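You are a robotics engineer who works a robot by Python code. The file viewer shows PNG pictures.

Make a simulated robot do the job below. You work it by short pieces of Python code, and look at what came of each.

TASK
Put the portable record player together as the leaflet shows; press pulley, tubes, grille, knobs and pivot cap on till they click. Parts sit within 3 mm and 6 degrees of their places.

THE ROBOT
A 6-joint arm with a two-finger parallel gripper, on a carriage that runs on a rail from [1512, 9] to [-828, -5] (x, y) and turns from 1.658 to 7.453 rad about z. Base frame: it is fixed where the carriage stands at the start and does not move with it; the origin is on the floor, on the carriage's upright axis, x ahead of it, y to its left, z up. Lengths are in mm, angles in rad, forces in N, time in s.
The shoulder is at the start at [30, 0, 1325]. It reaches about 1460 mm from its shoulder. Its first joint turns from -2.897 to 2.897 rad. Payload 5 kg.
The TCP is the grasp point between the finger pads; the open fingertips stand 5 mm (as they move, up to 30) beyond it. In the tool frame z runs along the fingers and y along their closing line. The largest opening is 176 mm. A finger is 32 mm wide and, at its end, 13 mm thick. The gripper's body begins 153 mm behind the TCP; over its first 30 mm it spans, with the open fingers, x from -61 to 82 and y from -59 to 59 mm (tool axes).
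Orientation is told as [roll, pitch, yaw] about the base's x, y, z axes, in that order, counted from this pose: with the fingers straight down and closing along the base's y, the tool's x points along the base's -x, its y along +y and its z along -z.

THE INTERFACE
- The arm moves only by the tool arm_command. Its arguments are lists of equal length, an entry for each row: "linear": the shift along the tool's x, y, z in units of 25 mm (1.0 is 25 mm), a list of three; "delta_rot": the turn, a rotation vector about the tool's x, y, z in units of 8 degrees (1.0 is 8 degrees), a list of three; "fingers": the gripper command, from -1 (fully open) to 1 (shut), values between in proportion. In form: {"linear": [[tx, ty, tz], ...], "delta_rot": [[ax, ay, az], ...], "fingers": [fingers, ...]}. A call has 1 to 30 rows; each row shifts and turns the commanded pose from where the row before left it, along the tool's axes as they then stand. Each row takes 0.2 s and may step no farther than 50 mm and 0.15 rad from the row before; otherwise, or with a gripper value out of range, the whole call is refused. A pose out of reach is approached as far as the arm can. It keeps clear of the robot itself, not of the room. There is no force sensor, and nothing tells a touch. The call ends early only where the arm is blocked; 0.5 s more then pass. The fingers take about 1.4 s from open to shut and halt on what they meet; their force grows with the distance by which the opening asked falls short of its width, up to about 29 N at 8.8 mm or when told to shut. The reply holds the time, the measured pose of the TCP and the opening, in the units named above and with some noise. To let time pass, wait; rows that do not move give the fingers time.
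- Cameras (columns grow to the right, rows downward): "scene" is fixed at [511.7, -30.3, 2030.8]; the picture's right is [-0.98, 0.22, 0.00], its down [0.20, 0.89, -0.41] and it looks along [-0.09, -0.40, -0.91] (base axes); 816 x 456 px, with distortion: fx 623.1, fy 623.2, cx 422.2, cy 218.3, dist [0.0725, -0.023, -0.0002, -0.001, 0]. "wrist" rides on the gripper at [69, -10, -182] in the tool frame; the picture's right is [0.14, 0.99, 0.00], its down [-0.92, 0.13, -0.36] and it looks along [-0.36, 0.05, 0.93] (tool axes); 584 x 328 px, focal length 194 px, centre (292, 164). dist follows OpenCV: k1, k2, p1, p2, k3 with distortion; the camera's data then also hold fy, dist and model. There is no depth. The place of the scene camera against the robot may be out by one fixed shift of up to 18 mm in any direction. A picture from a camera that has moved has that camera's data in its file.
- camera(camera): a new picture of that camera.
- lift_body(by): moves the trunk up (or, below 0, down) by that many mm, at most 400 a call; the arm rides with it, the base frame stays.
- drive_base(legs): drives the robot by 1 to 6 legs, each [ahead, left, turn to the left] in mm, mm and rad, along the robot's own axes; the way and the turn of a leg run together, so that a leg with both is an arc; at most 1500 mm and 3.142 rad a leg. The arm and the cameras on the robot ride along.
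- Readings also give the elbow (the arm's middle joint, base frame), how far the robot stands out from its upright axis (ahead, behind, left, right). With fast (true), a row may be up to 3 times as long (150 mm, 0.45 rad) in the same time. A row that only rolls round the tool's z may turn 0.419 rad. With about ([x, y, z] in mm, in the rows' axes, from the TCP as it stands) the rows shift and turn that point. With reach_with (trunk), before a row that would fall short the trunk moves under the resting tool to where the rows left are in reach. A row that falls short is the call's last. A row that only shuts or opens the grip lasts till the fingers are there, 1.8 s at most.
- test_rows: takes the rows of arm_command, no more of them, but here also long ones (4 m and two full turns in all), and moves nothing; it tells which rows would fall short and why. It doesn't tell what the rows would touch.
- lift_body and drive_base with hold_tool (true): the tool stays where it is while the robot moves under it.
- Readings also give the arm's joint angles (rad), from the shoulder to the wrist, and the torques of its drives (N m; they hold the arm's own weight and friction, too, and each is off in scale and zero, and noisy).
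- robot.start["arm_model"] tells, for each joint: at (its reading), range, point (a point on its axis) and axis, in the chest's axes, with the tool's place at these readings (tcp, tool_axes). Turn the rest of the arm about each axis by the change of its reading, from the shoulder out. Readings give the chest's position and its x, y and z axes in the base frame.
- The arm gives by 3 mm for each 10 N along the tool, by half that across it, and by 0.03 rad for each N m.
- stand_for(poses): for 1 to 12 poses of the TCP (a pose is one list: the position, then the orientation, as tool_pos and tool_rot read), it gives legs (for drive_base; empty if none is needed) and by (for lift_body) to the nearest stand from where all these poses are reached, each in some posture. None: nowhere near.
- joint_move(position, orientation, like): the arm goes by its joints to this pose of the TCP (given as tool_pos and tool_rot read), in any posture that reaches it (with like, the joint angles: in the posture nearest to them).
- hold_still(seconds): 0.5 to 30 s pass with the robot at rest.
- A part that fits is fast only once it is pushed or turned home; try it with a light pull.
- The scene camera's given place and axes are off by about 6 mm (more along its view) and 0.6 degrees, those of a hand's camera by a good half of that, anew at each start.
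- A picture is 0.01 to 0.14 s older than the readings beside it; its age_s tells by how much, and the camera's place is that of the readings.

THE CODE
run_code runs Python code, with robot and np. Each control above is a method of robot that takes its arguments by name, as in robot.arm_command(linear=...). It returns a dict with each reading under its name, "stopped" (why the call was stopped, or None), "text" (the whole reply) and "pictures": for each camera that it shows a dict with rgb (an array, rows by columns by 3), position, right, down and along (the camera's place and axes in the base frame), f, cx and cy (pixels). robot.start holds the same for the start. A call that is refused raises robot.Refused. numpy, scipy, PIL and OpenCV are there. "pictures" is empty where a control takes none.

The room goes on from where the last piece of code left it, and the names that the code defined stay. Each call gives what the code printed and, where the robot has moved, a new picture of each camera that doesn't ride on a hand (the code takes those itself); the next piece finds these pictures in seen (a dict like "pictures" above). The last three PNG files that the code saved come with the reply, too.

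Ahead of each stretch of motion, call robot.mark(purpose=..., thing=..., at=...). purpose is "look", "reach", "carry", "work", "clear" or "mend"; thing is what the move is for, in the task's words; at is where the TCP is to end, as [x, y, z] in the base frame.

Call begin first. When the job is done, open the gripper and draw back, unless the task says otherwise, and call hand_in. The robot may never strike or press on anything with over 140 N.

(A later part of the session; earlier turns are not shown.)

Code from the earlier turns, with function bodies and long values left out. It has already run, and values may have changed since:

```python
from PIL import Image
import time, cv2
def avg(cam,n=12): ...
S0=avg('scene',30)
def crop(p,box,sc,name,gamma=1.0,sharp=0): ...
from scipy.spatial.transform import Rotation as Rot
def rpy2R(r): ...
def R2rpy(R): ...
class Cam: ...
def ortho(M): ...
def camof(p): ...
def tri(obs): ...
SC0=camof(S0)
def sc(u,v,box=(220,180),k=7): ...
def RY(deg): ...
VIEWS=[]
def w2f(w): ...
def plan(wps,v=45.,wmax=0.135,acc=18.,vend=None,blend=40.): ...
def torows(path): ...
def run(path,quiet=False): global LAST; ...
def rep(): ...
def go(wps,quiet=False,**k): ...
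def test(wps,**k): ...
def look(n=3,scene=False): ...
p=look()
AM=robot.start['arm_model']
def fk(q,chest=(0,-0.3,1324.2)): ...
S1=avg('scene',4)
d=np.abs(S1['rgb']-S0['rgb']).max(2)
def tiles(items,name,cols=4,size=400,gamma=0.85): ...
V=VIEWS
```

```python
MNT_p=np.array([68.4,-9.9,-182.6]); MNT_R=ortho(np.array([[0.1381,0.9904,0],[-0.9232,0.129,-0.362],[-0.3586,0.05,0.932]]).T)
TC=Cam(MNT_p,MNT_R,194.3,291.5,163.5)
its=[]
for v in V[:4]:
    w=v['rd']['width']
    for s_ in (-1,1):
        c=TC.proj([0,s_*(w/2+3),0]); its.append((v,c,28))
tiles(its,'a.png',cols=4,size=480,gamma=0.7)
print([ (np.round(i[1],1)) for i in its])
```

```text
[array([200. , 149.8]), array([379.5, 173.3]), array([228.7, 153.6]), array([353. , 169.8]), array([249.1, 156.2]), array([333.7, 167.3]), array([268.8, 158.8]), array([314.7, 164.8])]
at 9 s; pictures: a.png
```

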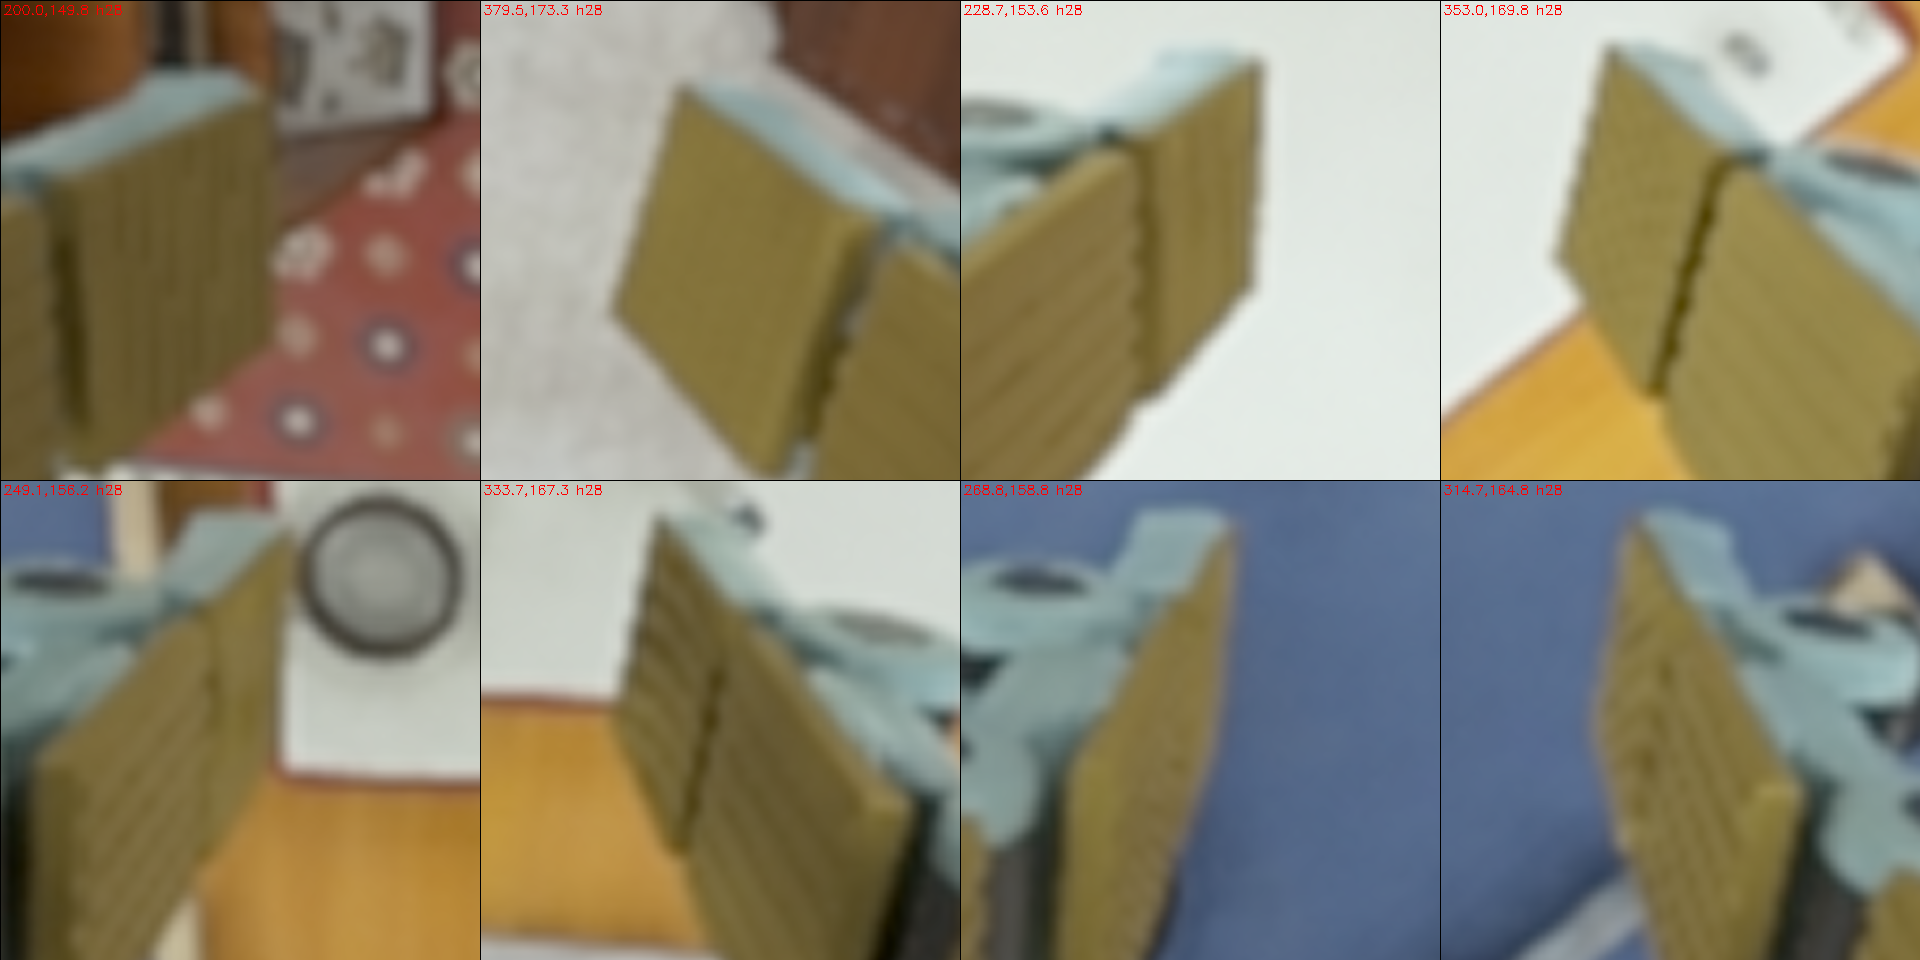

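```python
from scipy.ndimage import map_coordinates, gaussian_filter1d
def rv(v): return Rot.from_rotvec(np.asarray(v,float)).as_matrix()
def toolpose(v):
    if 'T' in v: return v['T']
    rd=v['rd']; c=camof(v); Rc=c.R@MNT_R.T
    pf,Rf=fk(rd['joint angles'],rd['chest position'])
    Rm=ortho(Rc+rpy2R(rd['tool_rot'])+Rf); 
    v['T']=((c.pos-Rc@MNT_p+np.array(rd['tool_pos'])+pf)/3,Rm); return v['T']
P={'he':np.zeros(6),'sc':np.zeros(6)}; PR={'he':(np.zeros(6),np.array([3,3,3,6,6,6.])),'sc':(np.zeros(6),np.array([12,12,15,10,10,10.]))}
def hecam(Pp=None):
    Pp=Pp or P; h=Pp['he']; return Cam(MNT_p+h[:3],rv(h[3:]/1000)@MNT_R,194.3,291.5,163.5)
def tp(i,Pp=None):
    Pp=Pp or P; p,R=toolpose(VIEWS[i]); d=Pp.get('v%d'%i,np.zeros(6)); return p+d[:3],rv(d[3:]/1000)@R
SIMG={'s':S0}
def cam(i,Pp=None):
    Pp=Pp or P
    if isinstance(i,str):
        d=Pp['sc']; return Cam(SC0.pos+d[:3],rv(d[3:]/1000)@SC0.R,SC0.f,SC0.cx-.5,SC0.cy-.5,SC0.dist,SC0.fy)
    if isinstance(i,tuple): return hecam(Pp)     # ('t',i): tool frame
    p,R=tp(i,Pp); h=hecam(Pp); return Cam(p+R@h.pos,R@h.R,h.f,h.cx,h.cy)
def img(i): return SIMG[i]['rgb'] if isinstance(i,str) else VIEWS[i[1] if isinstance(i,tuple) else i]['rgb']
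def addview(i):
    P.setdefault('v%d'%i,np.zeros(6)); PR['v%d'%i]=(np.zeros(6),np.array([.5,.5,.5,1.3,1.3,1.3]))
for i in range(4): addview(i)
def selfmask(i):
    v=VIEWS[i]
    if 'mask' in v: return v['mask']
    m=np.zeros((328,584),np.uint8); h=hecam(); w=v['rd']['width']/2
    cv2.fillPoly(m,[np.array([[0,220],[30,219],[584,275],[584,328],[0,328]],np.int32)],1)
    cv2.fillPoly(m,[np.array([[75,226],[90,216],[135,216],[135,240]],np.int32),np.array([[460,270],[462,254],[500,258],[515,275]],np.int32)],1)
    zt=tipz(2*w)
    for s_ in (-1,1):
        for (z0,z1,y0,y1,a) in [(zt-30,zt,w,w+13,16),(zt-50,zt-22,w,w+28,19),(zt-85,zt-40,w,w+22,17),(zt-108,zt-75,w,w+36,20)]:
            B=np.array([[x,s_*y,z] for x in(-a,a) for y in (y0,y1) for z in (z0,z1)]); cv2.fillConvexPoly(m,cv2.convexHull(np.round(h.proj(B)).astype(np.int32)),1)
        B=np.array([[x,s_*y,z] for x in(-18,18) for y,z in ((w,zt-90),(w+32,zt-90),(25,-150),(58,-150))]); cv2.fillConvexPoly(m,cv2.convexHull(np.round(h.proj(B)).astype(np.int32)),1)
    v['mask']=cv2.dilate(m,np.ones((7,7),np.uint8)); return v['mask']
def tipz(w): return float(np.interp(w,[0,40,80,120,176],[29,30,28,21,5]))
def profile(im,uv,n,wts,rng):
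    s=np.arange(-rng-1.5,rng+1.51,0.25); pts=uv[:,None,:]+s[None,:,None]*n[:,None,:]
    if wts is None:
        pr=np.stack([map_coordinates(im[...,c],[pts[...,1],pts[...,0]],order=3,mode='nearest') for c in range(3)],-1)
        g=np.linalg.norm(gaussian_filter1d(pr,1.5,axis=1,order=1),axis=-1)*4
    else:
        ch=im@np.array(wts,np.float32); pr=map_coordinates(ch,[pts[...,1],pts[...,0]],order=3,mode='nearest'); g=-gaussian_filter1d(pr,1.5,axis=1,order=1)*4
    ok=np.abs(s)<=rng; gg=np.where(ok[None],g,-1e9); k=gg.argmax(1); r=np.arange(len(k))
    a,b,c=g[r,k-1],g[r,k],g[r,k+1]; den=a-2*b+c; off=np.where(den<0,0.5*(a-c)/np.where(den<0,den,-1),0)
    return s[k]+0.25*np.clip(off,-1,1),b,(b>=a)&(b>=c)
# an edge: dict(v=view, fn=f(P,cam)->(X,Tan,Out,vis), w=channel (high inside), thr)
def measure(e,rng):
    c=cam(e['v']); X,Tn,Out,vis=e['fn'](P,c); im=img(e['v']); H,W=im.shape[:2]
    uv=c.proj(X); t=c.proj(X+0.1*Tn)-uv; t/=np.linalg.norm(t,axis=1,keepdims=True)+1e-12; n=np.stack([-t[:,1],t[:,0]],1)
    n*=np.sign(((c.proj(X+0.1*Out)-uv)*n).sum(1)+1e-12)[:,None]
    ok=vis&(uv[:,0]>3)&(uv[:,0]<W-4)&(uv[:,1]>3)&(uv[:,1]<H-4)&(((X-c.pos)@c.R[:,2])>20)
    if isinstance(e['v'],int) and not e.get('nomask'):
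        m=selfmask(e['v']); ii=np.clip(np.round(uv).astype(int),0,[W-1,H-1]); ok&=m[ii[:,1],ii[:,0]]==0
    if e.get('keep') is not None: ok&=e['keep'](uv,X)
    idx=np.where(ok)[0]
    if len(idx)==0: e['m']=None; return
    s,g,pk=profile(im,uv[idx],n[idx],e.get('w'),min(rng,e.get('rng',99))); good=pk&(g>e.get('thr',8))
    idx=idx[good]; e['m']=(idx,uv[idx]+s[good,None]*n[idx],n[idx]) if len(idx) else None
def resid(edges,points,Pp):
    out=[]; cams={}
    for e in edges:
        if e['m'] is None: continue
        c=cams.get(e['v']) or cams.setdefault(e['v'],cam(e['v'],Pp)); idx,m,n=e['m']
        out.append(((c.proj(e['fn'](Pp,c)[0][idx])-m)*n).sum(1)/e.get('sig',0.5))
    for v,fn,uv,sig in points:
        c=cams.get(v) or cams.setdefault(v,cam(v,Pp)); out.append((c.proj(fn(Pp))-uv).ravel()/sig)
    return np.concatenate(out) if out else np.zeros(0)
def solve(free,edges,points=(),rngs=(3,2,1.5,1.2),show=True):
    sizes=[len(P[k]) for k in free]; cut=np.cumsum([0]+sizes)
    def unpack(x):
        Q=dict(P)
        for k,a,b in zip(free,cut[:-1],cut[1:]): Q[k]=x[a:b]
        return Q
    for rng in rngs:
        for e in edges: measure(e,rng)
        x=np.concatenate([P[k] for k in free]).astype(float)
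        def F(x):
            Q=unpack(x); return resid(edges,points,Q),np.concatenate([(Q[k]-PR[k][0])/PR[k][1] if k in PR else (Q[k]-P[k])/30 for k in free])
        for it in range(3):
            r,q=F(x); wt=1/np.sqrt(1+(r/(1.2*max(1,rng/1.5)))**2); f0=np.concatenate([r*wt,q]); J=np.zeros((len(f0),len(x)))
            for j in range(len(x)):
                y=x.copy(); y[j]+=1e-3; r1,q1=F(y); J[:,j]=(np.concatenate([r1*wt,q1])-f0)/1e-3
            x=x-np.linalg.solve(J.T@J+1e-9*np.eye(len(x)),J.T@f0)
        P.update({k:v for k,v in unpack(x).items() if k in free})
    sd=np.sqrt(np.diag(np.linalg.inv(J.T@J+1e-9*np.eye(len(x))))); r,_=F(x)
    if show:
        print('n',len(r),'med|r|',round(float(np.median(np.abs(r))),2))
        for k,a,b in zip(free,cut[:-1],cut[1:]): print(' ',k,P[k],'+-',sd[a:b])
def overlay(v,edges,name,box=None,k=3):
    im=img(v); H,W=im.shape[:2]; box=box or (0,0,W,H); x0,y0,x1,y1=box
    c=cv2.resize(im[y0:y1,x0:x1],None,fx=k,fy=k,interpolation=cv2.INTER_CUBIC); c=(255*(np.clip(c,0,255)/255)**0.85).astype(np.uint8).copy(); cm=cam(v)
    for e in edges:
        if e['v']!=v: continue
        X,_,_,vis=e['fn'](P,cm)
        for q in cm.proj(X[vis]):
            if np.abs(q).max()<3000: cv2.circle(c,(int(((q[0]-x0+.5)*k-.5)*16),int(((q[1]-y0+.5)*k-.5)*16)),20,(255,0,255),-1,cv2.LINE_AA,4)
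        if e.get('m') is not None:
            for q in e['m'][1]: cv2.circle(c,(int(((q[0]-x0+.5)*k-.5)*16),int(((q[1]-y0+.5)*k-.5)*16)),14,(0,255,0),-1,cv2.LINE_AA,4)
    Image.fromarray(c).save(name)
EZ=np.array([0,0,1.])
def circ(cx,cy,z,r,n=32):
    a=(np.arange(n)+.5)*2*np.pi/n; o=np.stack([np.cos(a),np.sin(a),0*a],1); return np.array([cx,cy,z])+r*o,np.cross(EZ,o),o
def rectfn(key,zk,n=24,lo=0.04):
    def fn(P,c):
        cx,cy,a,hx,hy=P[key]; z=P[zk][0]; ex=np.array([np.cos(a/1000),np.sin(a/1000),0]); ey=np.cross(EZ,ex); t=np.linspace(-1+lo,1-lo,n)[:,None]; C=np.array([cx,cy,z])
        X=np.vstack([C+hx*ex+t*hy*ey,C-hx*ex+t*hy*ey,C+hy*ey+t*hx*ex,C-hy*ey+t*hx*ex]); O=np.repeat([ex,-ex,ey,-ey],n,0)
        return X,np.cross(EZ,O),O,np.ones(len(X),bool)
    return fn
def cylfn(get,n=32,part='sil'):
    # get(P)->(cx,cy,z0,z1,r); outer silhouette, or the top circle
    def fn(P,c):
        cx,cy,z0,z1,r=get(P); X,T,O=circ(cx,cy,z1,r,n)
        if part=='top': return X,T,O,np.ones(n,bool)
        d=c.pos-X; s=(O*d).sum(1)/np.linalg.norm(d,axis=1); Xb=X.copy(); Xb[:,2]=z0
        if part=='far': return X,T,O,s<-0.01
        if part=='near': return X,T,O,s>0.03
        return np.vstack([X,Xb]),np.vstack([T,T]),np.vstack([O,O]),np.concatenate([s<-0.005,s>0.005])
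    return fn
def holefn(get,n=32):
    def fn(P,c):
        cx,cy,z0,z1,r=get(P); X,T,O=circ(cx,cy,z1,r,n); Xb=X.copy(); Xb[:,2]=z0
        thr=lambda A,z:np.linalg.norm((c.pos+(A-c.pos)*((z-c.pos[2])/(A[:,2:]-c.pos[2])))[:,:2]-[cx,cy],axis=1)
        return np.vstack([X,Xb]),np.vstack([T,T]),np.vstack([O,O]),np.concatenate([thr(X,z0)<r-0.05,thr(Xb,z1)<r-0.05])
    return fn
def discfn(key,n=40):
    def fn(P,c):
        X,T,O=circ(*P[key][:4],n); return X,T,O,np.ones(n,bool)
    return fn
# manual points for a first solution
def px3(u,v): return np.array([(u+.5)/3-.5,(v+.5)/3-.5])
def pb(u,v): return np.array([390+(u+.5)/5-.5,50+(v+.5)/5-.5])
obs={'c1':[('s',sc(78,327)),(1,px3(803,706)),(2,px3(1404,511))],
'c2':[('s',sc(1300,85)),(1,px3(289,280)),(2,px3(766,487)),(3,px3(1383,238))],
'c4':[('s',sc(175,1230)),(0,np.array([86.5,139.7])),(1,px3(1140,443))],
'adp':[('s',pb(495,1051)),(2,px3(492,130)),(3,px3(813,156))],
'plt':[('s',pb(278,399)),(3,px3(1249,619))],
'idl':[('s',pb(766,745)),(2,px3(260,338))],
'matc':[('s',pb(633,338)),(2,px3(358,649))],
'tr1':[('s',pb(298,1225)),(2,px3(685,29))],
'tr2':[('s',pb(33,302)),(1,px3(152,497)),(3,px3(1434,597))],
'tr3':[('s',pb(1488,928)),(3,px3(277,657))],
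'tab':[('s',np.array([722,282.])),(3,px3(98,574))],
'lf':[('s',np.array([365.5,175.])),(1,px3(408,461)),(2,px3(886,576)),(3,px3(1503,284))],
'spt':[('s',sc(446,566)),(1,px3(812,523)),(2,px3(1371,284))],
}
pts=[]
for k,o in obs.items():
    P['x_'+k]=tri([(cam(v),uv) for v,uv in o])[0]
    for v,uv in o: pts.append((v,(lambda P,k=k:P['x_'+k]),uv,0.7))
solve(['he','sc']+['v%d'%i for i in range(4)]+['x_'+k for k in obs],[],pts,rngs=(3,2))
```

```text
n 70 med|r| 0.23
  he [-0.41  0.87 -0.38 -4.65  0.61  3.82] +- [2.08 1.61 2.78 2.25 4.46 4.18]
  sc [-0.97  6.82 -8.66 12.03 -0.98  3.14] +- [7.24 6.07 7.86 5.17 5.34 4.5 ]
  v0 [-0.04  0.02 -0.04  0.16  0.09 -0.11] +- [0.49 0.5  0.5  1.28 1.29 1.27]
  v1 [ 0.1  -0.02  0.03  0.09 -0.12 -0.07] +- [0.47 0.48 0.48 1.27 1.27 1.24]
  v2 [-0.11  0.01  0.04 -0.07  0.28  0.3 ] +- [0.45 0.43 0.48 1.27 1.25 1.21]
  v3 [ 0.06 -0.02 -0.02 -0.08 -0.15 -0.32] +- [0.48 0.47 0.49 1.28 1.28 1.24]
  x_c1 [ 772.2  -562.76  894.19] +- [3.77 3.54 4.34]
  x_c2 [ 425.24 -564.25  893.07] +- [1.61 2.86 3.61]
  x_c4 [ 770.29 -306.72  894.75] +- [2.89 2.06 3.67]
  x_adp [ 290.84 -399.36  857.68] +- [1.46 1.7  4.13]
  x_plt [ 309.57 -701.75  869.51] +- [2.36 5.47 5.53]
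  x_idl [ 149.07 -503.85  859.81] +- [3.23 2.76 4.59]
  x_matc [ 150.05 -702.64  862.68] +- [3.83 4.67 5.14]
  x_tr1 [ 382.71 -350.61  843.78] +- [1.43 1.63 4.84]
  x_tr2 [ 398.88 -791.53  838.73] +- [2.55 5.1  4.08]
  x_tr3 [-114.97 -370.42  842.91] +- [4.72 2.61 4.31]
  x_tab [-152.32 -269.72  828.97] +- [4.93 2.69 4.27]
  x_lf [ 495.01 -650.19  835.41] +- [2.13 3.79 4.04]
  x_spt [ 673.28 -450.02  943.23] +- [2.71 2.34 3.86]
at 9 s; pictures: none, as the robot has not moved
```

```python
P['zd']=np.array([894.]); P['deck']=np.array([597.8,-434.8,0,173.5,128.])
s_=cam('s')
P['t1']=np.r_[s_.hit(sc(1112,237),899)[:2],14.5,11.5,10]; P['t2']=np.r_[s_.hit(sc(1260,207),899)[:2],14.5,11.5,10]; P['spk']=np.r_[s_.hit(sc(1262,538),901)[:2],30,27,14]
def ringedges(v,k,n):
    return [dict(v=v,fn=cylfn(lambda P:(P[k][0],P[k][1],P['zd'][0],P['zd'][0]+P[k][4],P[k][2]),n),w=(-.33,-.33,-.33),thr=15,sig=.5),
            dict(v=v,fn=holefn(lambda P:(P[k][0],P[k][1],P['zd'][0],P['zd'][0]+P[k][4],P[k][3]),n),w=(.33,.33,.33),thr=15,sig=.5)]
def deckedges(v,rings=('t1','t2','spk')):
    E=[dict(v=v,fn=rectfn('deck','zd',30),w=(0,.3,.7),thr=20,sig=.4)]
    for k in rings: E+=ringedges(v,k,36 if k=='spk' else 20)
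    return E
P['mat']=np.r_[P['x_matc'],58.]; P['plat']=np.r_[P['x_plt'],71.]; P['lab']=np.r_[s_.hit(pb(986,258),868),40.]; P['rec']=np.r_[s_.hit(pb(986,258),868),80.]
ED=[]
for v in ['s',0,1,2,3]: ED+=deckedges(v)
for v in ['s',2,3]: ED.append(dict(v=v,fn=discfn('mat'),w=(1,0,-1),thr=6,sig=.6))
for v in ['s',2]: ED.append(dict(v=v,fn=discfn('lab'),w=(0,.5,.5),thr=10,sig=.6))
for v in ['s',1,2,3]: ED.append(dict(v=v,fn=discfn('plat'),w=None,thr=8,sig=.8))
FT={0:[(268,95),(278,345),(203,85),(130,313)],1:[(303,60),(294,290),(166,43),(114,260)],2:[(291,50),(281,285),(177,32),(130,245)],3:[(278,40),(262,255),(191,35),(150,245)]}
fp=[]; P['padw']=np.array([15.]); P['tips']=np.array([5.,21,27,29]); PR['tips']=(np.array([5.,21,27,29]),np.array([0.5,10,10,1.5]))
for i in range(4):
    w=V[i]['rd']['width']/2
    for j,(u,v) in enumerate(FT[i]):
        c=its[2*i+j//2][1]; uv=c+(np.array([u,v])-240)/(480/56); sx=1 if j%2==0 else -1; sy=-1 if j<2 else 1
        fp.append((('t',i),(lambda P,i=i,sx=sx,sy=sy,w=w:np.array([sx*P['padw'][0],sy*w,P['tips'][i]])),uv,0.6))
keepk=[k for k in obs if k not in('c1','c2','c4')]
pts=[(v,(lambda P,k=k:P['x_'+k]),uv,0.7) for k in keepk for v,uv in obs[k]]
solve(['deck','zd','t1','t2','spk','mat','lab','plat'],ED,[],rngs=(4,3,2),show=False)
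FREE=['he','sc']+['v%d'%i for i in range(4)]+['deck','zd','t1','t2','spk','mat','lab','plat']+['x_'+k for k in keepk]
solve(FREE+['padw','tips'],ED,pts+fp,rngs=(2,1.5,1.2))
print([np.round(cam(v).proj(fn(P))-uv,1) for v,fn,uv,_ in fp])
overlay(1,ED,'a.png',(0,0,440,250),4); overlay(2,ED,'b.png',(0,0,584,250),3); overlay('s',ED,'c.png',(220,60,640,370),4)
```

```text
n 1064 med|r| 0.22
  he [-0.49  1.58 -3.43 -6.78  1.15  2.32] +- [0.38 0.32 0.77 1.06 1.29 1.31]
  sc [-6.95  8.8  -2.14 12.06 -6.33  4.24] +- [2.92 2.57 2.32 2.3  2.22 1.59]
  v0 [-0.05  0.03 -0.05  0.12 -0.04 -0.08] +- [0.47 0.48 0.48 1.1  1.15 1.05]
  v1 [ 0.15 -0.22  0.1  -0.09  0.58 -0.09] +- [0.37 0.39 0.38 1.1  1.06 0.9 ]
  v2 [-0.15  0.08  0.01  0.56 -0.73  0.69] +- [0.34 0.33 0.36 1.1  1.01 0.91]
  v3 [ 0.06  0.09 -0.06 -0.29  0.62 -0.35] +- [0.43 0.41 0.43 1.2  1.18 1.06]
  deck [ 599.18 -435.26    4.34  173.95  128.7 ] +- [0.44 0.46 1.41 0.35 0.26]
  zd [896.73] +- [1.05]
  t1 [ 487.36 -526.16   14.12   11.97    8.27] +- [0.38 0.52 0.12 0.13 0.35]
  t2 [ 444.27 -526.33   14.14   12.06    8.4 ] +- [0.38 0.52 0.11 0.12 0.3 ]
  spk [ 463.71 -427.93   30.05   27.06   13.68] +- [0.34 0.4  0.11 0.1  0.44]
  mat [ 149.24 -704.72  862.23   68.44] +- [1.18 1.33 1.73 0.31]
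  lab [ -12.88 -711.51  861.04   43.84] +- [1.63 1.43 1.72 0.25]
  plat [ 310.35 -698.34  876.93   78.17] +- [0.67 1.   1.2  0.31]
  x_adp [ 291.34 -399.5   858.57] +- [0.81 0.72 2.11]
  x_plt [ 310.48 -699.57  875.73] +- [1.03 3.59 4.02]
  x_idl [ 148.14 -504.61  859.18] +- [2.17 1.24 2.74]
  x_matc [ 149.43 -704.68  861.86] +- [2.54 2.56 3.38]
  x_tr1 [ 383.26 -350.05  844.48] +- [1.15 0.93 3.03]
  x_tr2 [ 400.55 -792.25  841.32] +- [0.99 2.27 1.96]
  x_tr3 [-116.37 -370.81  843.32] +- [2.58 1.19 2.45]
  x_tab [-153.03 -271.88  831.36] +- [2.58 1.63 2.53]
  x_lf [ 496.69 -649.04  839.03] +- [0.85 1.61 1.78]
  x_spt [ 674.4  -449.44  946.84] +- [1.12 0.79 1.79]
  padw [15.52] +- [0.2]
  tips [ 4.97 22.3  27.5  30.04] +- [0.48 1.11 1.43 1.09]
[array([-0. , -0.3]), array([-0.4, -0.4]), array([-0.1, -0.1]), array([ 0.3, -0.1]), array([0.1, 0. ]), array([ 0.3, -0.1]), array([0.2, 0.1]), array([0.1, 0.1]), array([ 0.6, -0.1]), array([-0.1, -1.5]), array([-0.3,  0.3]), array([-0. ,  0.5]), array([0.2, 0.4]), array([-0.6,  0.8]), array([-0.2, -0.4]), array([0.3, 0.2])]
at 9 s; pictures: a.png, b.png, c.png
```

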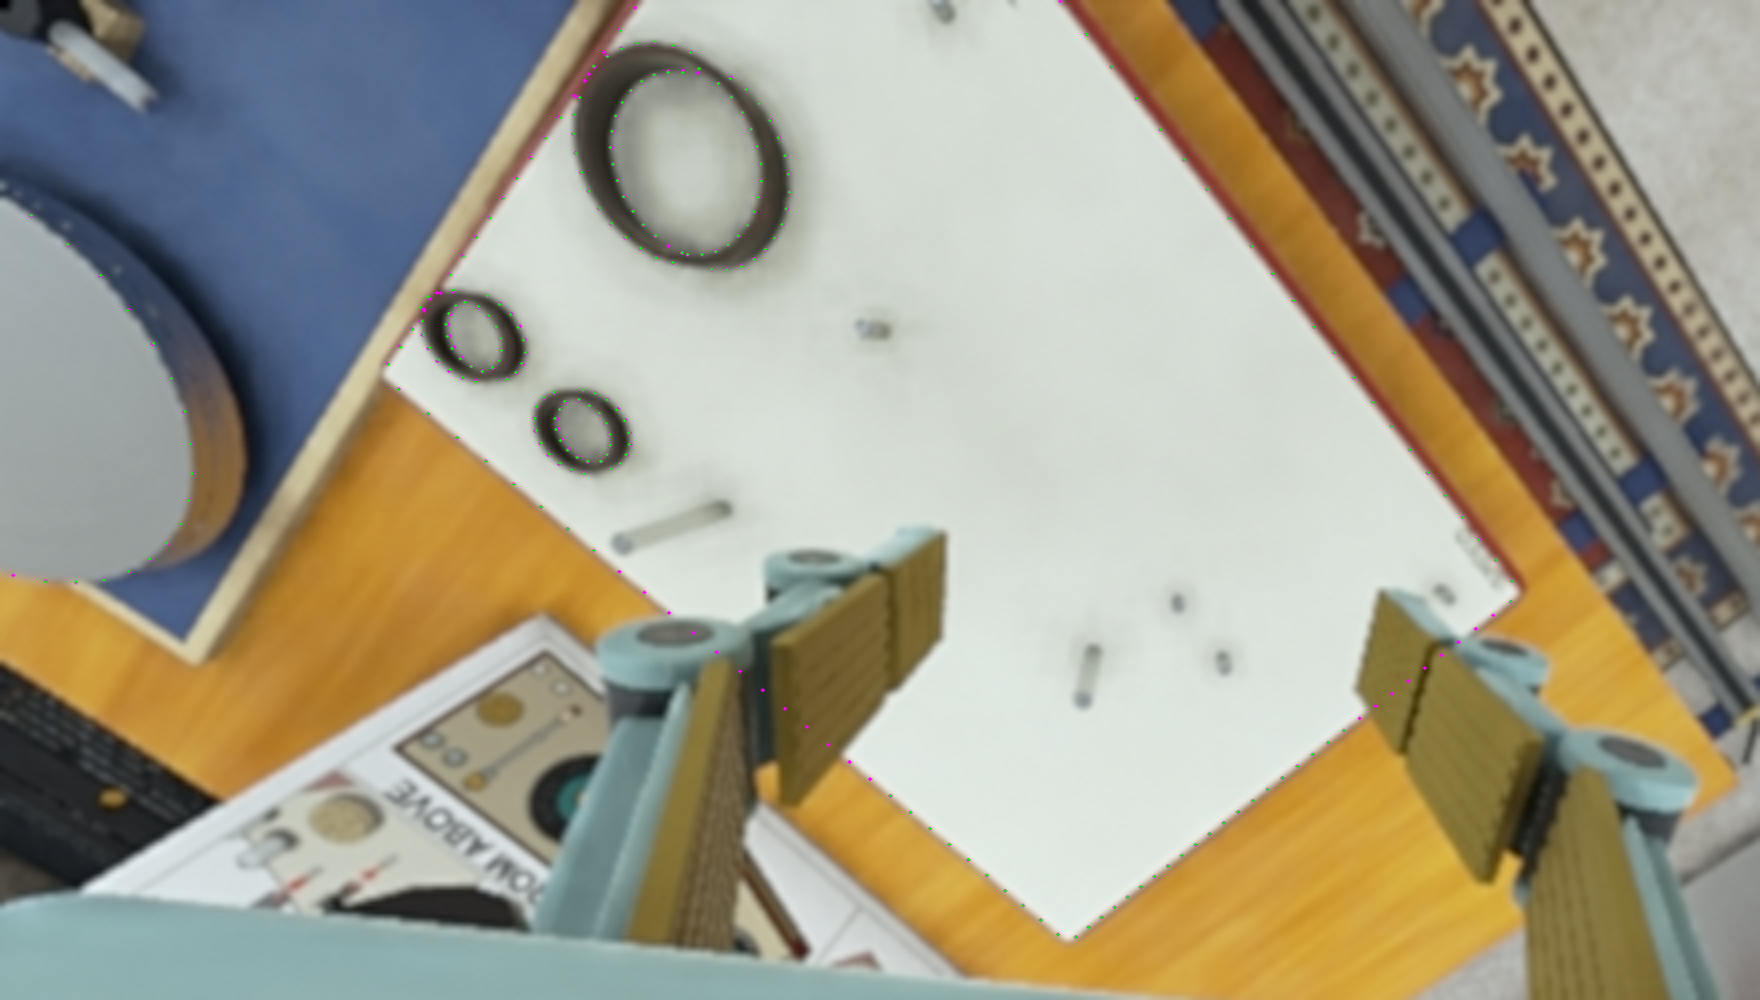

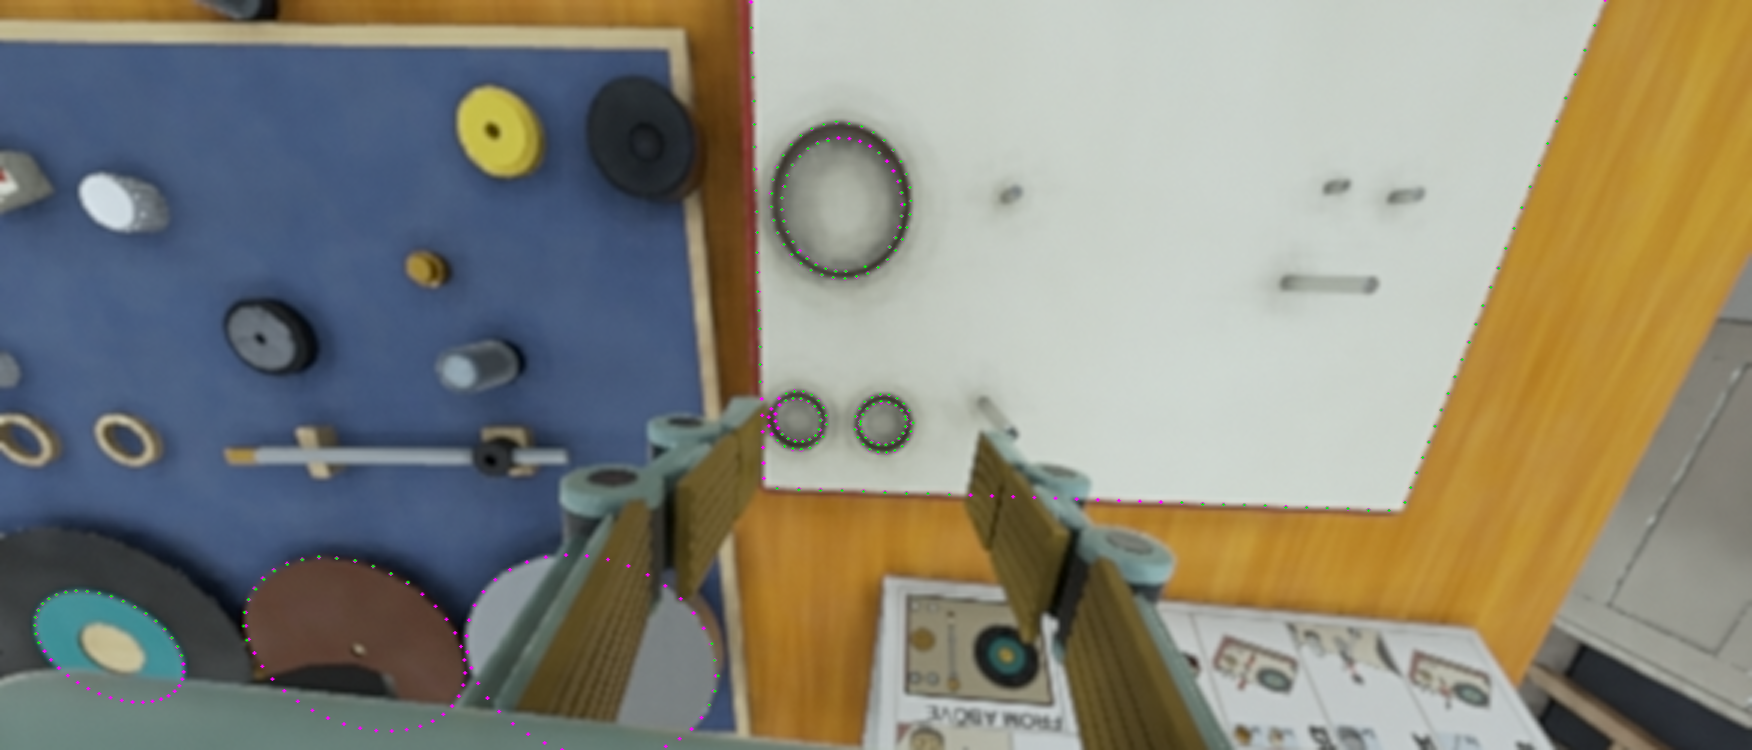

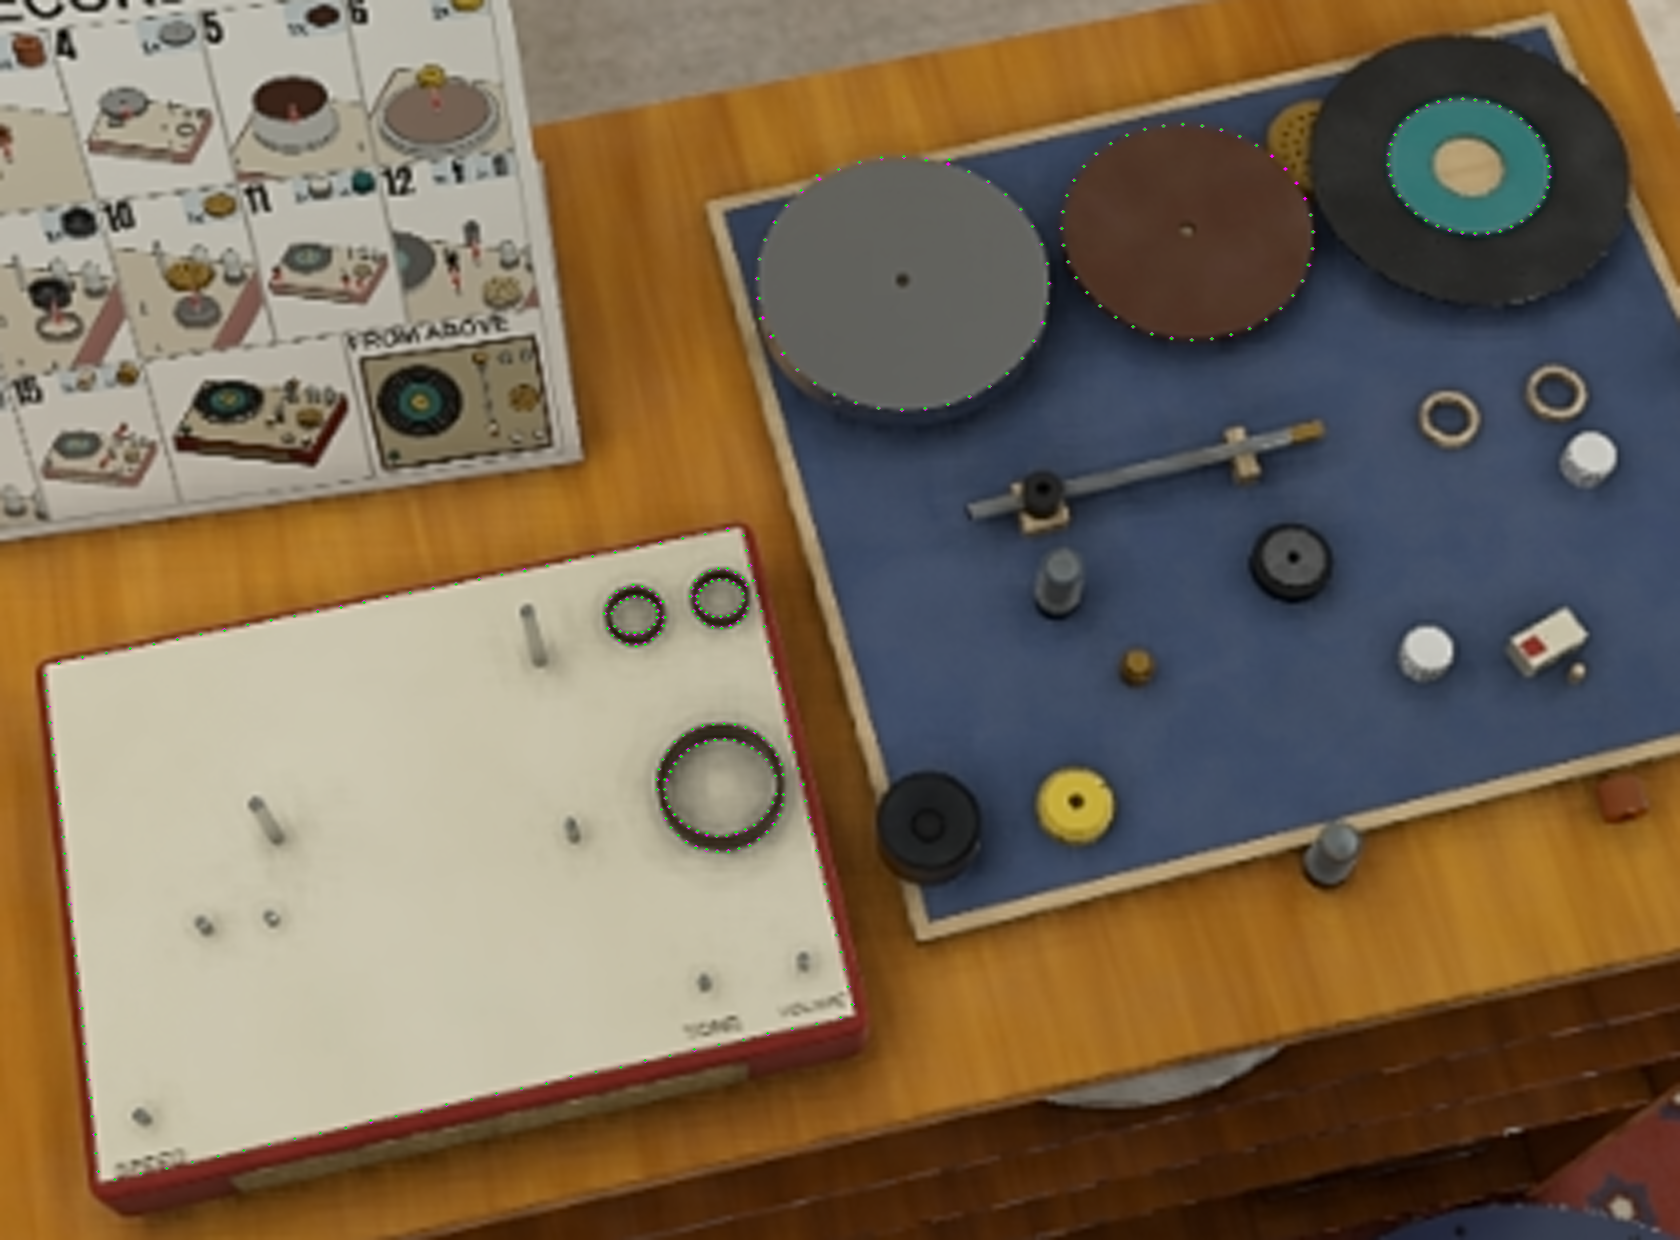

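```python
def sidefn(get,n=6):
    def fn(P,c):
        cx,cy,z0,z1,r=get(P); d=c.pos[:2]-[cx,cy]; D=np.linalg.norm(d); th=np.arctan2(d[1],d[0]); al=np.arccos(min(r/D,0.999)); z=z0+(z1-z0)*(np.arange(n)+.5)/n
        X=[];O=[]
        for s in(-1,1):
            o=np.array([np.cos(th+s*al),np.sin(th+s*al),0]); X.append(np.array([cx,cy,0])+r*o+z[:,None]*EZ); O.append(np.tile(o,(n,1)))
        L=np.linalg.norm(c.proj(X[0][0])-c.proj(X[0][-1]))
        return np.vstack(X),np.tile(EZ,(2*n,1)),np.vstack(O),np.full(2*n,L>1.5)
    return fn
def cyledges(v,get,w=None,thr=5,n=16,ns=4,sig=.5,**k):
    return [dict(v=v,fn=cylfn(get,n),w=w,thr=thr,sig=sig,**k),dict(v=v,fn=sidefn(get,ns),w=w,thr=thr,sig=sig,**k)]
zd=P['zd'][0]; s_=cam('s')
PINS={'spindle':((487,628),50,3.5),'pivot':((945,316),62,3.5),'restp':((1005,626),18,3),'tone':((1234,886),12,3),'vol':((1407,851),12,3),'speed':((254,1120),12,3),'idlp':((363,787),16,3),'pulp':((480,773),10,3)}
for k,(uv,h,r) in PINS.items(): P[k]=np.r_[s_.hit(sc(*uv),zd)[:2],h,r]
pinget=lambda k:(lambda P:(P[k][0],P[k][1],P['zd'][0],P['zd'][0]+P[k][2],P[k][3]))
def pinedges(v,ks): return sum([cyledges(v,pinget(k),w=(-.4,-.4,-.2),thr=4,n=12,ns=8 if k in('spindle','pivot') else 3) for k in ks],[])
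EP=sum([pinedges(v,PINS) for v in ['s',0,1,2]],[])
solve(list(PINS),EP,rngs=(2,1.5,1.2,1,1))
def ovpts(v,E): 
    c=cam(v); o=[np.zeros((0,2))]
    for e in E:
        if e['v']==v: X,_,_,vis=e['fn'](P,c); o.append(c.proj(X[vis]))
    return np.vstack(o)
def showat(items,E,name,cols=4,size=400,gamma=0.85): tiles([(img(v),cam(v).proj(X),h,ovpts(v,E)) for v,X,h in items],name,cols,size,gamma)
showat([(v,[P[k][0],P[k][1],zd+P[k][2]/2],h) for k,h in(('spindle',20),('pulp',9),('idlp',9)) for v in('s',0,1,2)],EP,'a.png')
P['rec']=np.r_[P['lab'][:3],87.]; P['rhole']=np.r_[P['lab'][:3],19.]
ER=[dict(v=v,fn=discfn('rec',60),w=(-.3,-.3,-.4),thr=4) for v in('s',2)]+[dict(v=v,fn=discfn('rhole',24),w=(1,0,0),thr=8) for v in('s',2)]
solve(['rec','rhole'],ER)
P['zt']=np.array([838.])
P['pul']=np.r_[tri([(cam('s'),np.array([504,224.8])),(cam(2),np.array([139.5,88.8])),(cam(3),np.array([278.2,120.]))])[0],6,9,8]
print(P['pul'])
```

```text
n 400 med|r| 0.25
  spindle [ 674.65 -450.02   49.19    3.35] +- [0.15 0.12 0.47 0.09]
  pivot [ 537.42 -513.96   59.82    3.43] +- [0.11 0.19 0.61 0.11]
  restp [ 537.   -420.6    18.43    2.83] +- [0.15 0.15 0.9  0.12]
  tone [ 490.22 -335.68    8.58    2.84] +- [0.3  0.31 2.43 0.24]
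  vol [ 443.33 -335.05   14.77    2.47] +- [0.42 0.94 6.01 0.61]
  speed [ 749.23 -329.7    12.16    2.48] +- [0.27 0.4  0.84 0.24]
  idlp [ 712.03 -412.31   13.63    2.59] +- [0.17 0.14 0.38 0.12]
  pulp [ 681.36 -409.82    9.82    2.36] +- [0.17 0.15 0.41 0.13]
n 85 med|r| 0.36
  rec [ -13.52 -711.85  857.02   88.75] +- [0.63 0.74 1.11 0.2 ]
  rhole [ -12.67 -711.35  860.19   18.34] +- [0.53 0.45 0.55 0.21]
[ 241.99 -464.69  859.27    6.      9.      8.  ]
at 9 s; pictures: a.png
```

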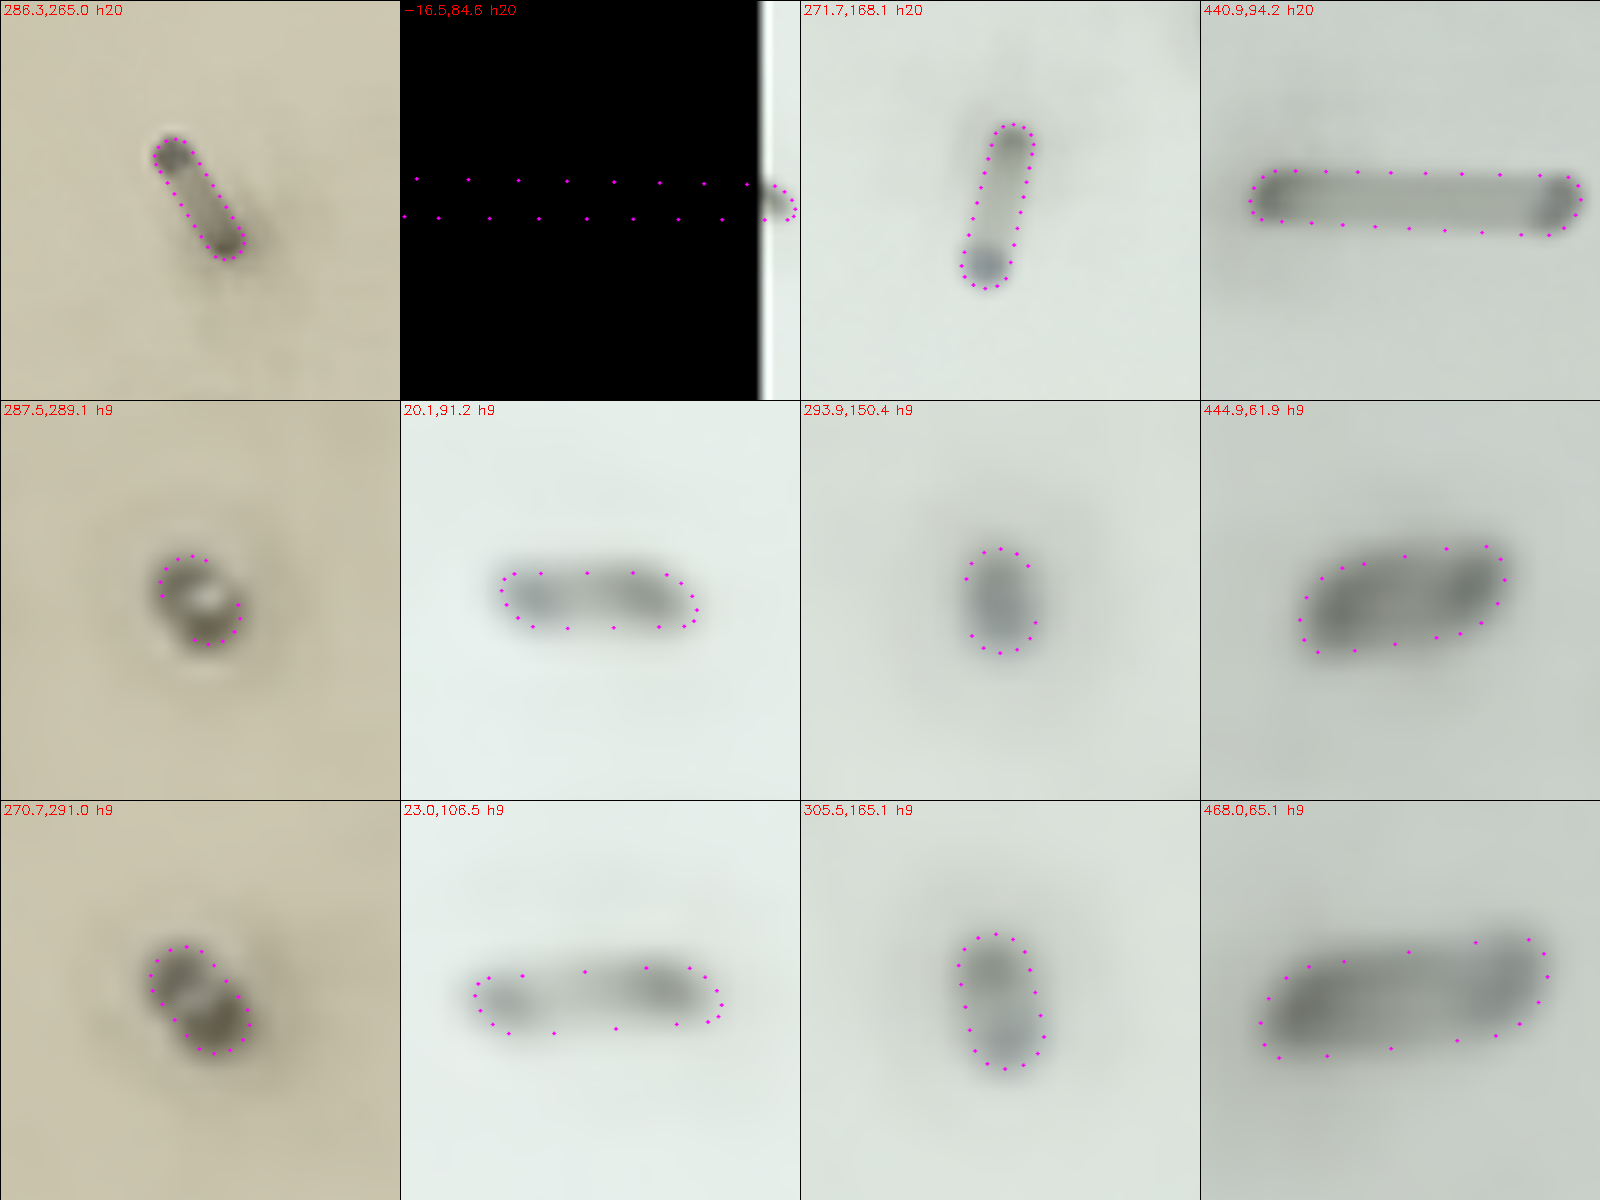

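```python
P['zt']=np.array([841.])
P['pul']=np.array([242,-464.7,18,6,9,9.])   # x,y,h,r_top,r_low,h_low
P['idl']=np.array([148.2,-504.6,15,19.5]); P['adp']=np.array([291.3,-399.5,15,18.]); 
P['k1']=np.r_[tri([(cam('s'),pb(935,861)),(cam(2),px3(108,202)),(cam(3),px3(591,524))])[0],13]; print(P['k1']); P['k1'][2]-=841
P['spkr']=np.r_[tri([(cam('s'),pb(311,1075)),(cam(2),px3(638,138))])[0],25]; print(P['spkr']); P['spkr'][2]-=841
tray=lambda k:(lambda P:(P[k][0],P[k][1],P['zt'][0],P['zt'][0]+P[k][2],P[k][3]))
E=[]
for v in('s',2,3):
    E+=cyledges(v,lambda P:(P['pul'][0],P['pul'][1],P['zt'][0],P['zt'][0]+P['pul'][5],P['pul'][4]),w=(.5,.2,-.7),thr=4,n=20)
    E.append(dict(v=v,fn=cylfn(lambda P:(P['pul'][0],P['pul'][1],0,P['zt'][0]+P['pul'][2],P['pul'][3]),20,'top'),w=(.5,.5,0),thr=5))
    E+=cyledges(v,tray('adp'),w=(.5,.3,-.5),thr=10,n=28)
    E+=cyledges(v,tray('k1'),w=(.7,.3,-.2),thr=8,n=24); E.append(dict(v=v,fn=cylfn(tray('k1'),24,'near'),w=(.3,.3,.3),thr=8))
for v in('s',2):
    E+=cyledges(v,tray('idl'),w=(0,-.3,-.7),thr=6,n=28)
    E+=cyledges(v,tray('spkr'),w=(0,-.3,-.7),thr=6,n=36)
solve(['zt','pul','adp','k1','idl','spkr'],E,rngs=(2.5,2,1.5,1.2,1))
zt=P['zt'][0]
showat([(v,[P[k][0],P[k][1],zt+P[k][2]/2],h) for k,h in(('pul',11),('adp',20),('k1',18)) for v in('s',2,3)]+[(2,[*P['idl'][:2],zt+7],22),(2,[*P['spkr'][:2],zt+12],26),('s',[*P['spkr'][:2],zt+12],20)],E,'a.png',cols=3)
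```

```text
[  96.44 -440.47  860.24   13.  ]
[ 366.   -401.15  870.54   25.  ]
n 457 med|r| 0.38
  zt [846.82] +- [0.31]
  pul [ 241.66 -464.81   12.89    5.94    7.46    9.62] +- [0.16 0.11 0.49 0.11 0.14 0.72]
  adp [ 291.16 -399.59    7.75   18.73] +- [0.14 0.12 0.63 0.11]
  k1 [  96.67 -440.42   14.61   12.2 ] +- [0.27 0.13 0.35 0.1 ]
  idl [ 147.3  -504.9     9.56   20.7 ] +- [0.29 0.17 0.56 0.16]
  spkr [ 366.37 -401.38   21.99   25.81] +- [0.19 0.13 0.82 0.15]
at 9 s; pictures: a.png
```

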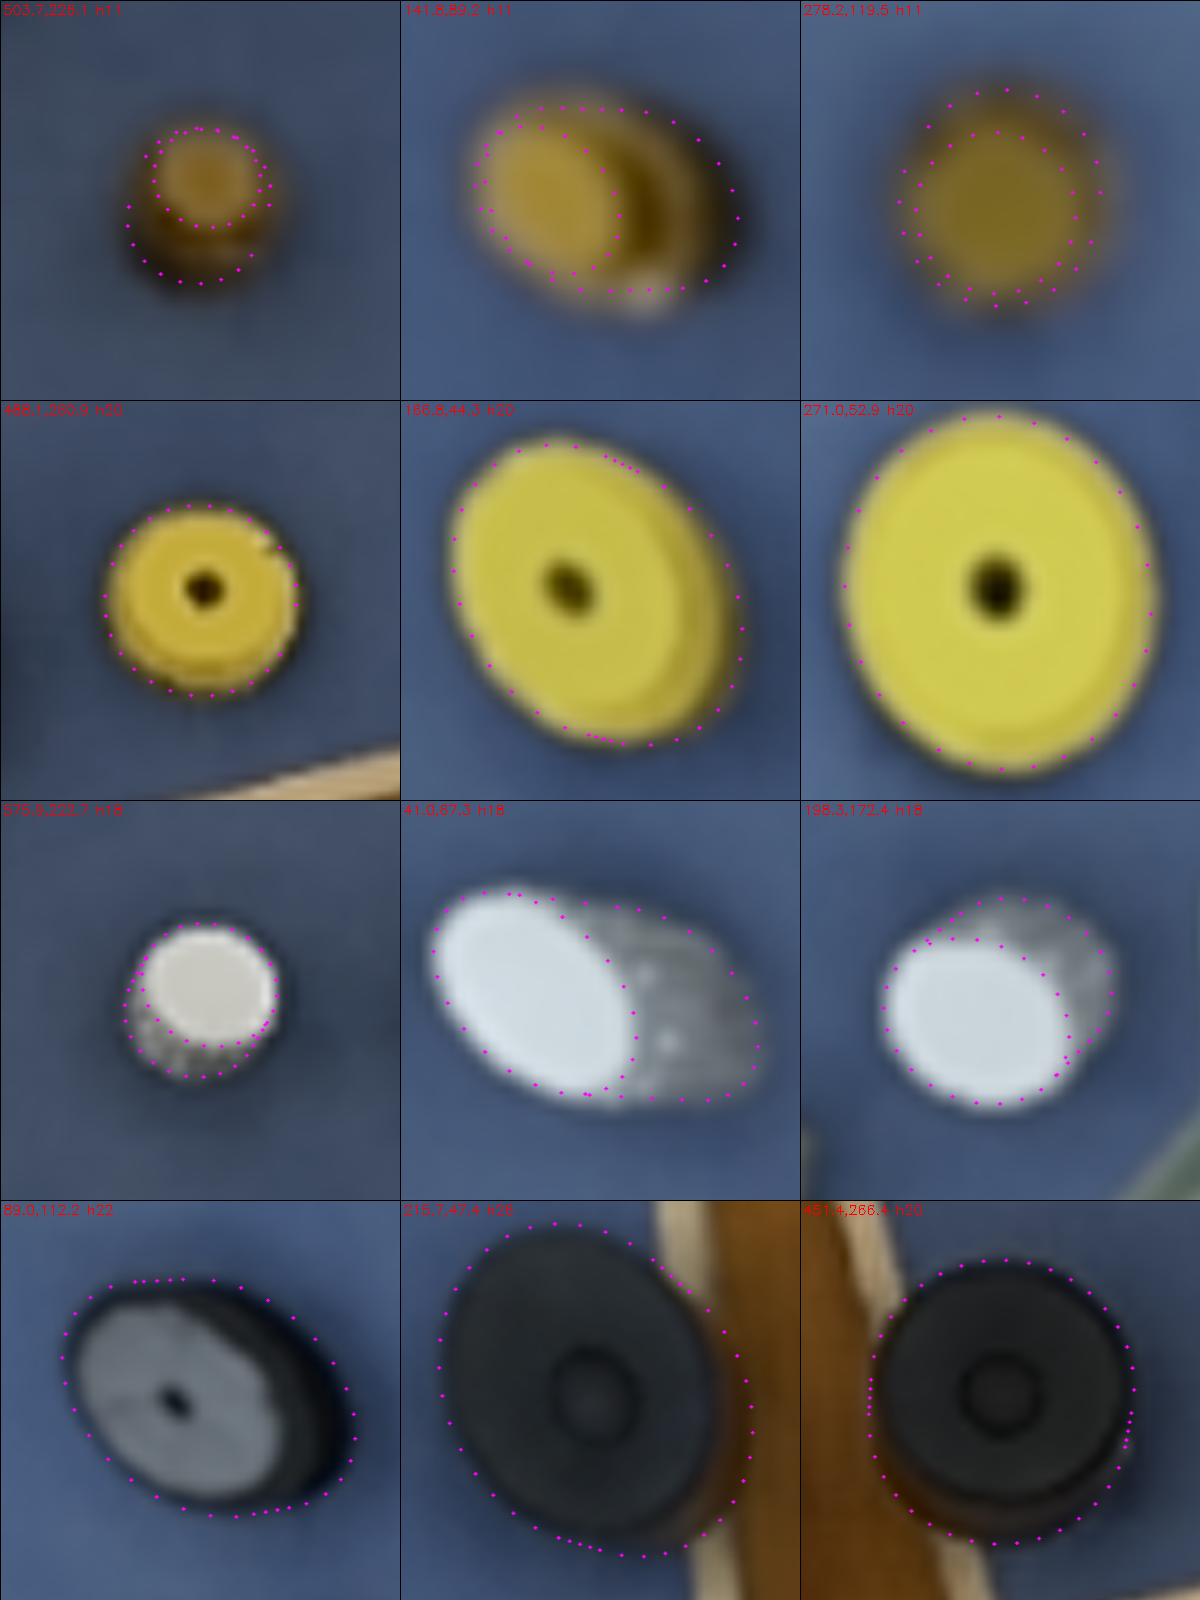

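```python
P['trin']=np.array([138.,-582,-40,242,213]); P['ztr']=np.array([844.])
c=cam('s'); q=c.hit(np.array([pb(312,1200),pb(56,318),pb(1078,86),pb(1462,914)]),844); print(q)
C=q.mean(0); ex=(q[0]+q[1]-q[2]-q[3])/2; ey=(q[0]+q[3]-q[1]-q[2])/2
P['trin']=np.array([C[0],C[1],np.arctan2(ex[1],ex[0])*1000,np.linalg.norm(ex)/2,np.linalg.norm(ey)/2])
ET=[dict(v=v,fn=rectfn('trin','ztr',40),w=(-.8,0,.5),thr=10,sig=.5) for v in('s',1,2,3)]
solve(['trin','ztr'],ET)
tiles([(V[3],(270,10),30),(V[3],(100,215),25),(V[3],(470,195),25),(V[2],(225,20),25),(V[1],(48,155),25),(V[2],(43,146),20),(V[3],(121,159),16),(V[3],(99,191),16),(V[3],(175,86),24),(V[3],(166,192),20),(V[2],(168,151),24),(V[2],(95,151),24)],'a.png')
```

```text
[[ 374.65 -359.14  844.  ]
 [ 391.86 -780.47  844.  ]
 [ -89.53 -800.15  844.  ]
 [-108.03 -378.25  844.  ]]
n 275 med|r| 0.3
  trin [ 142.12 -580.29   40.19  242.01  212.23] +- [0.13 0.13 0.45 0.12 0.14]
  ztr [845.2] +- [0.15]
at 9 s; pictures: a.png
```

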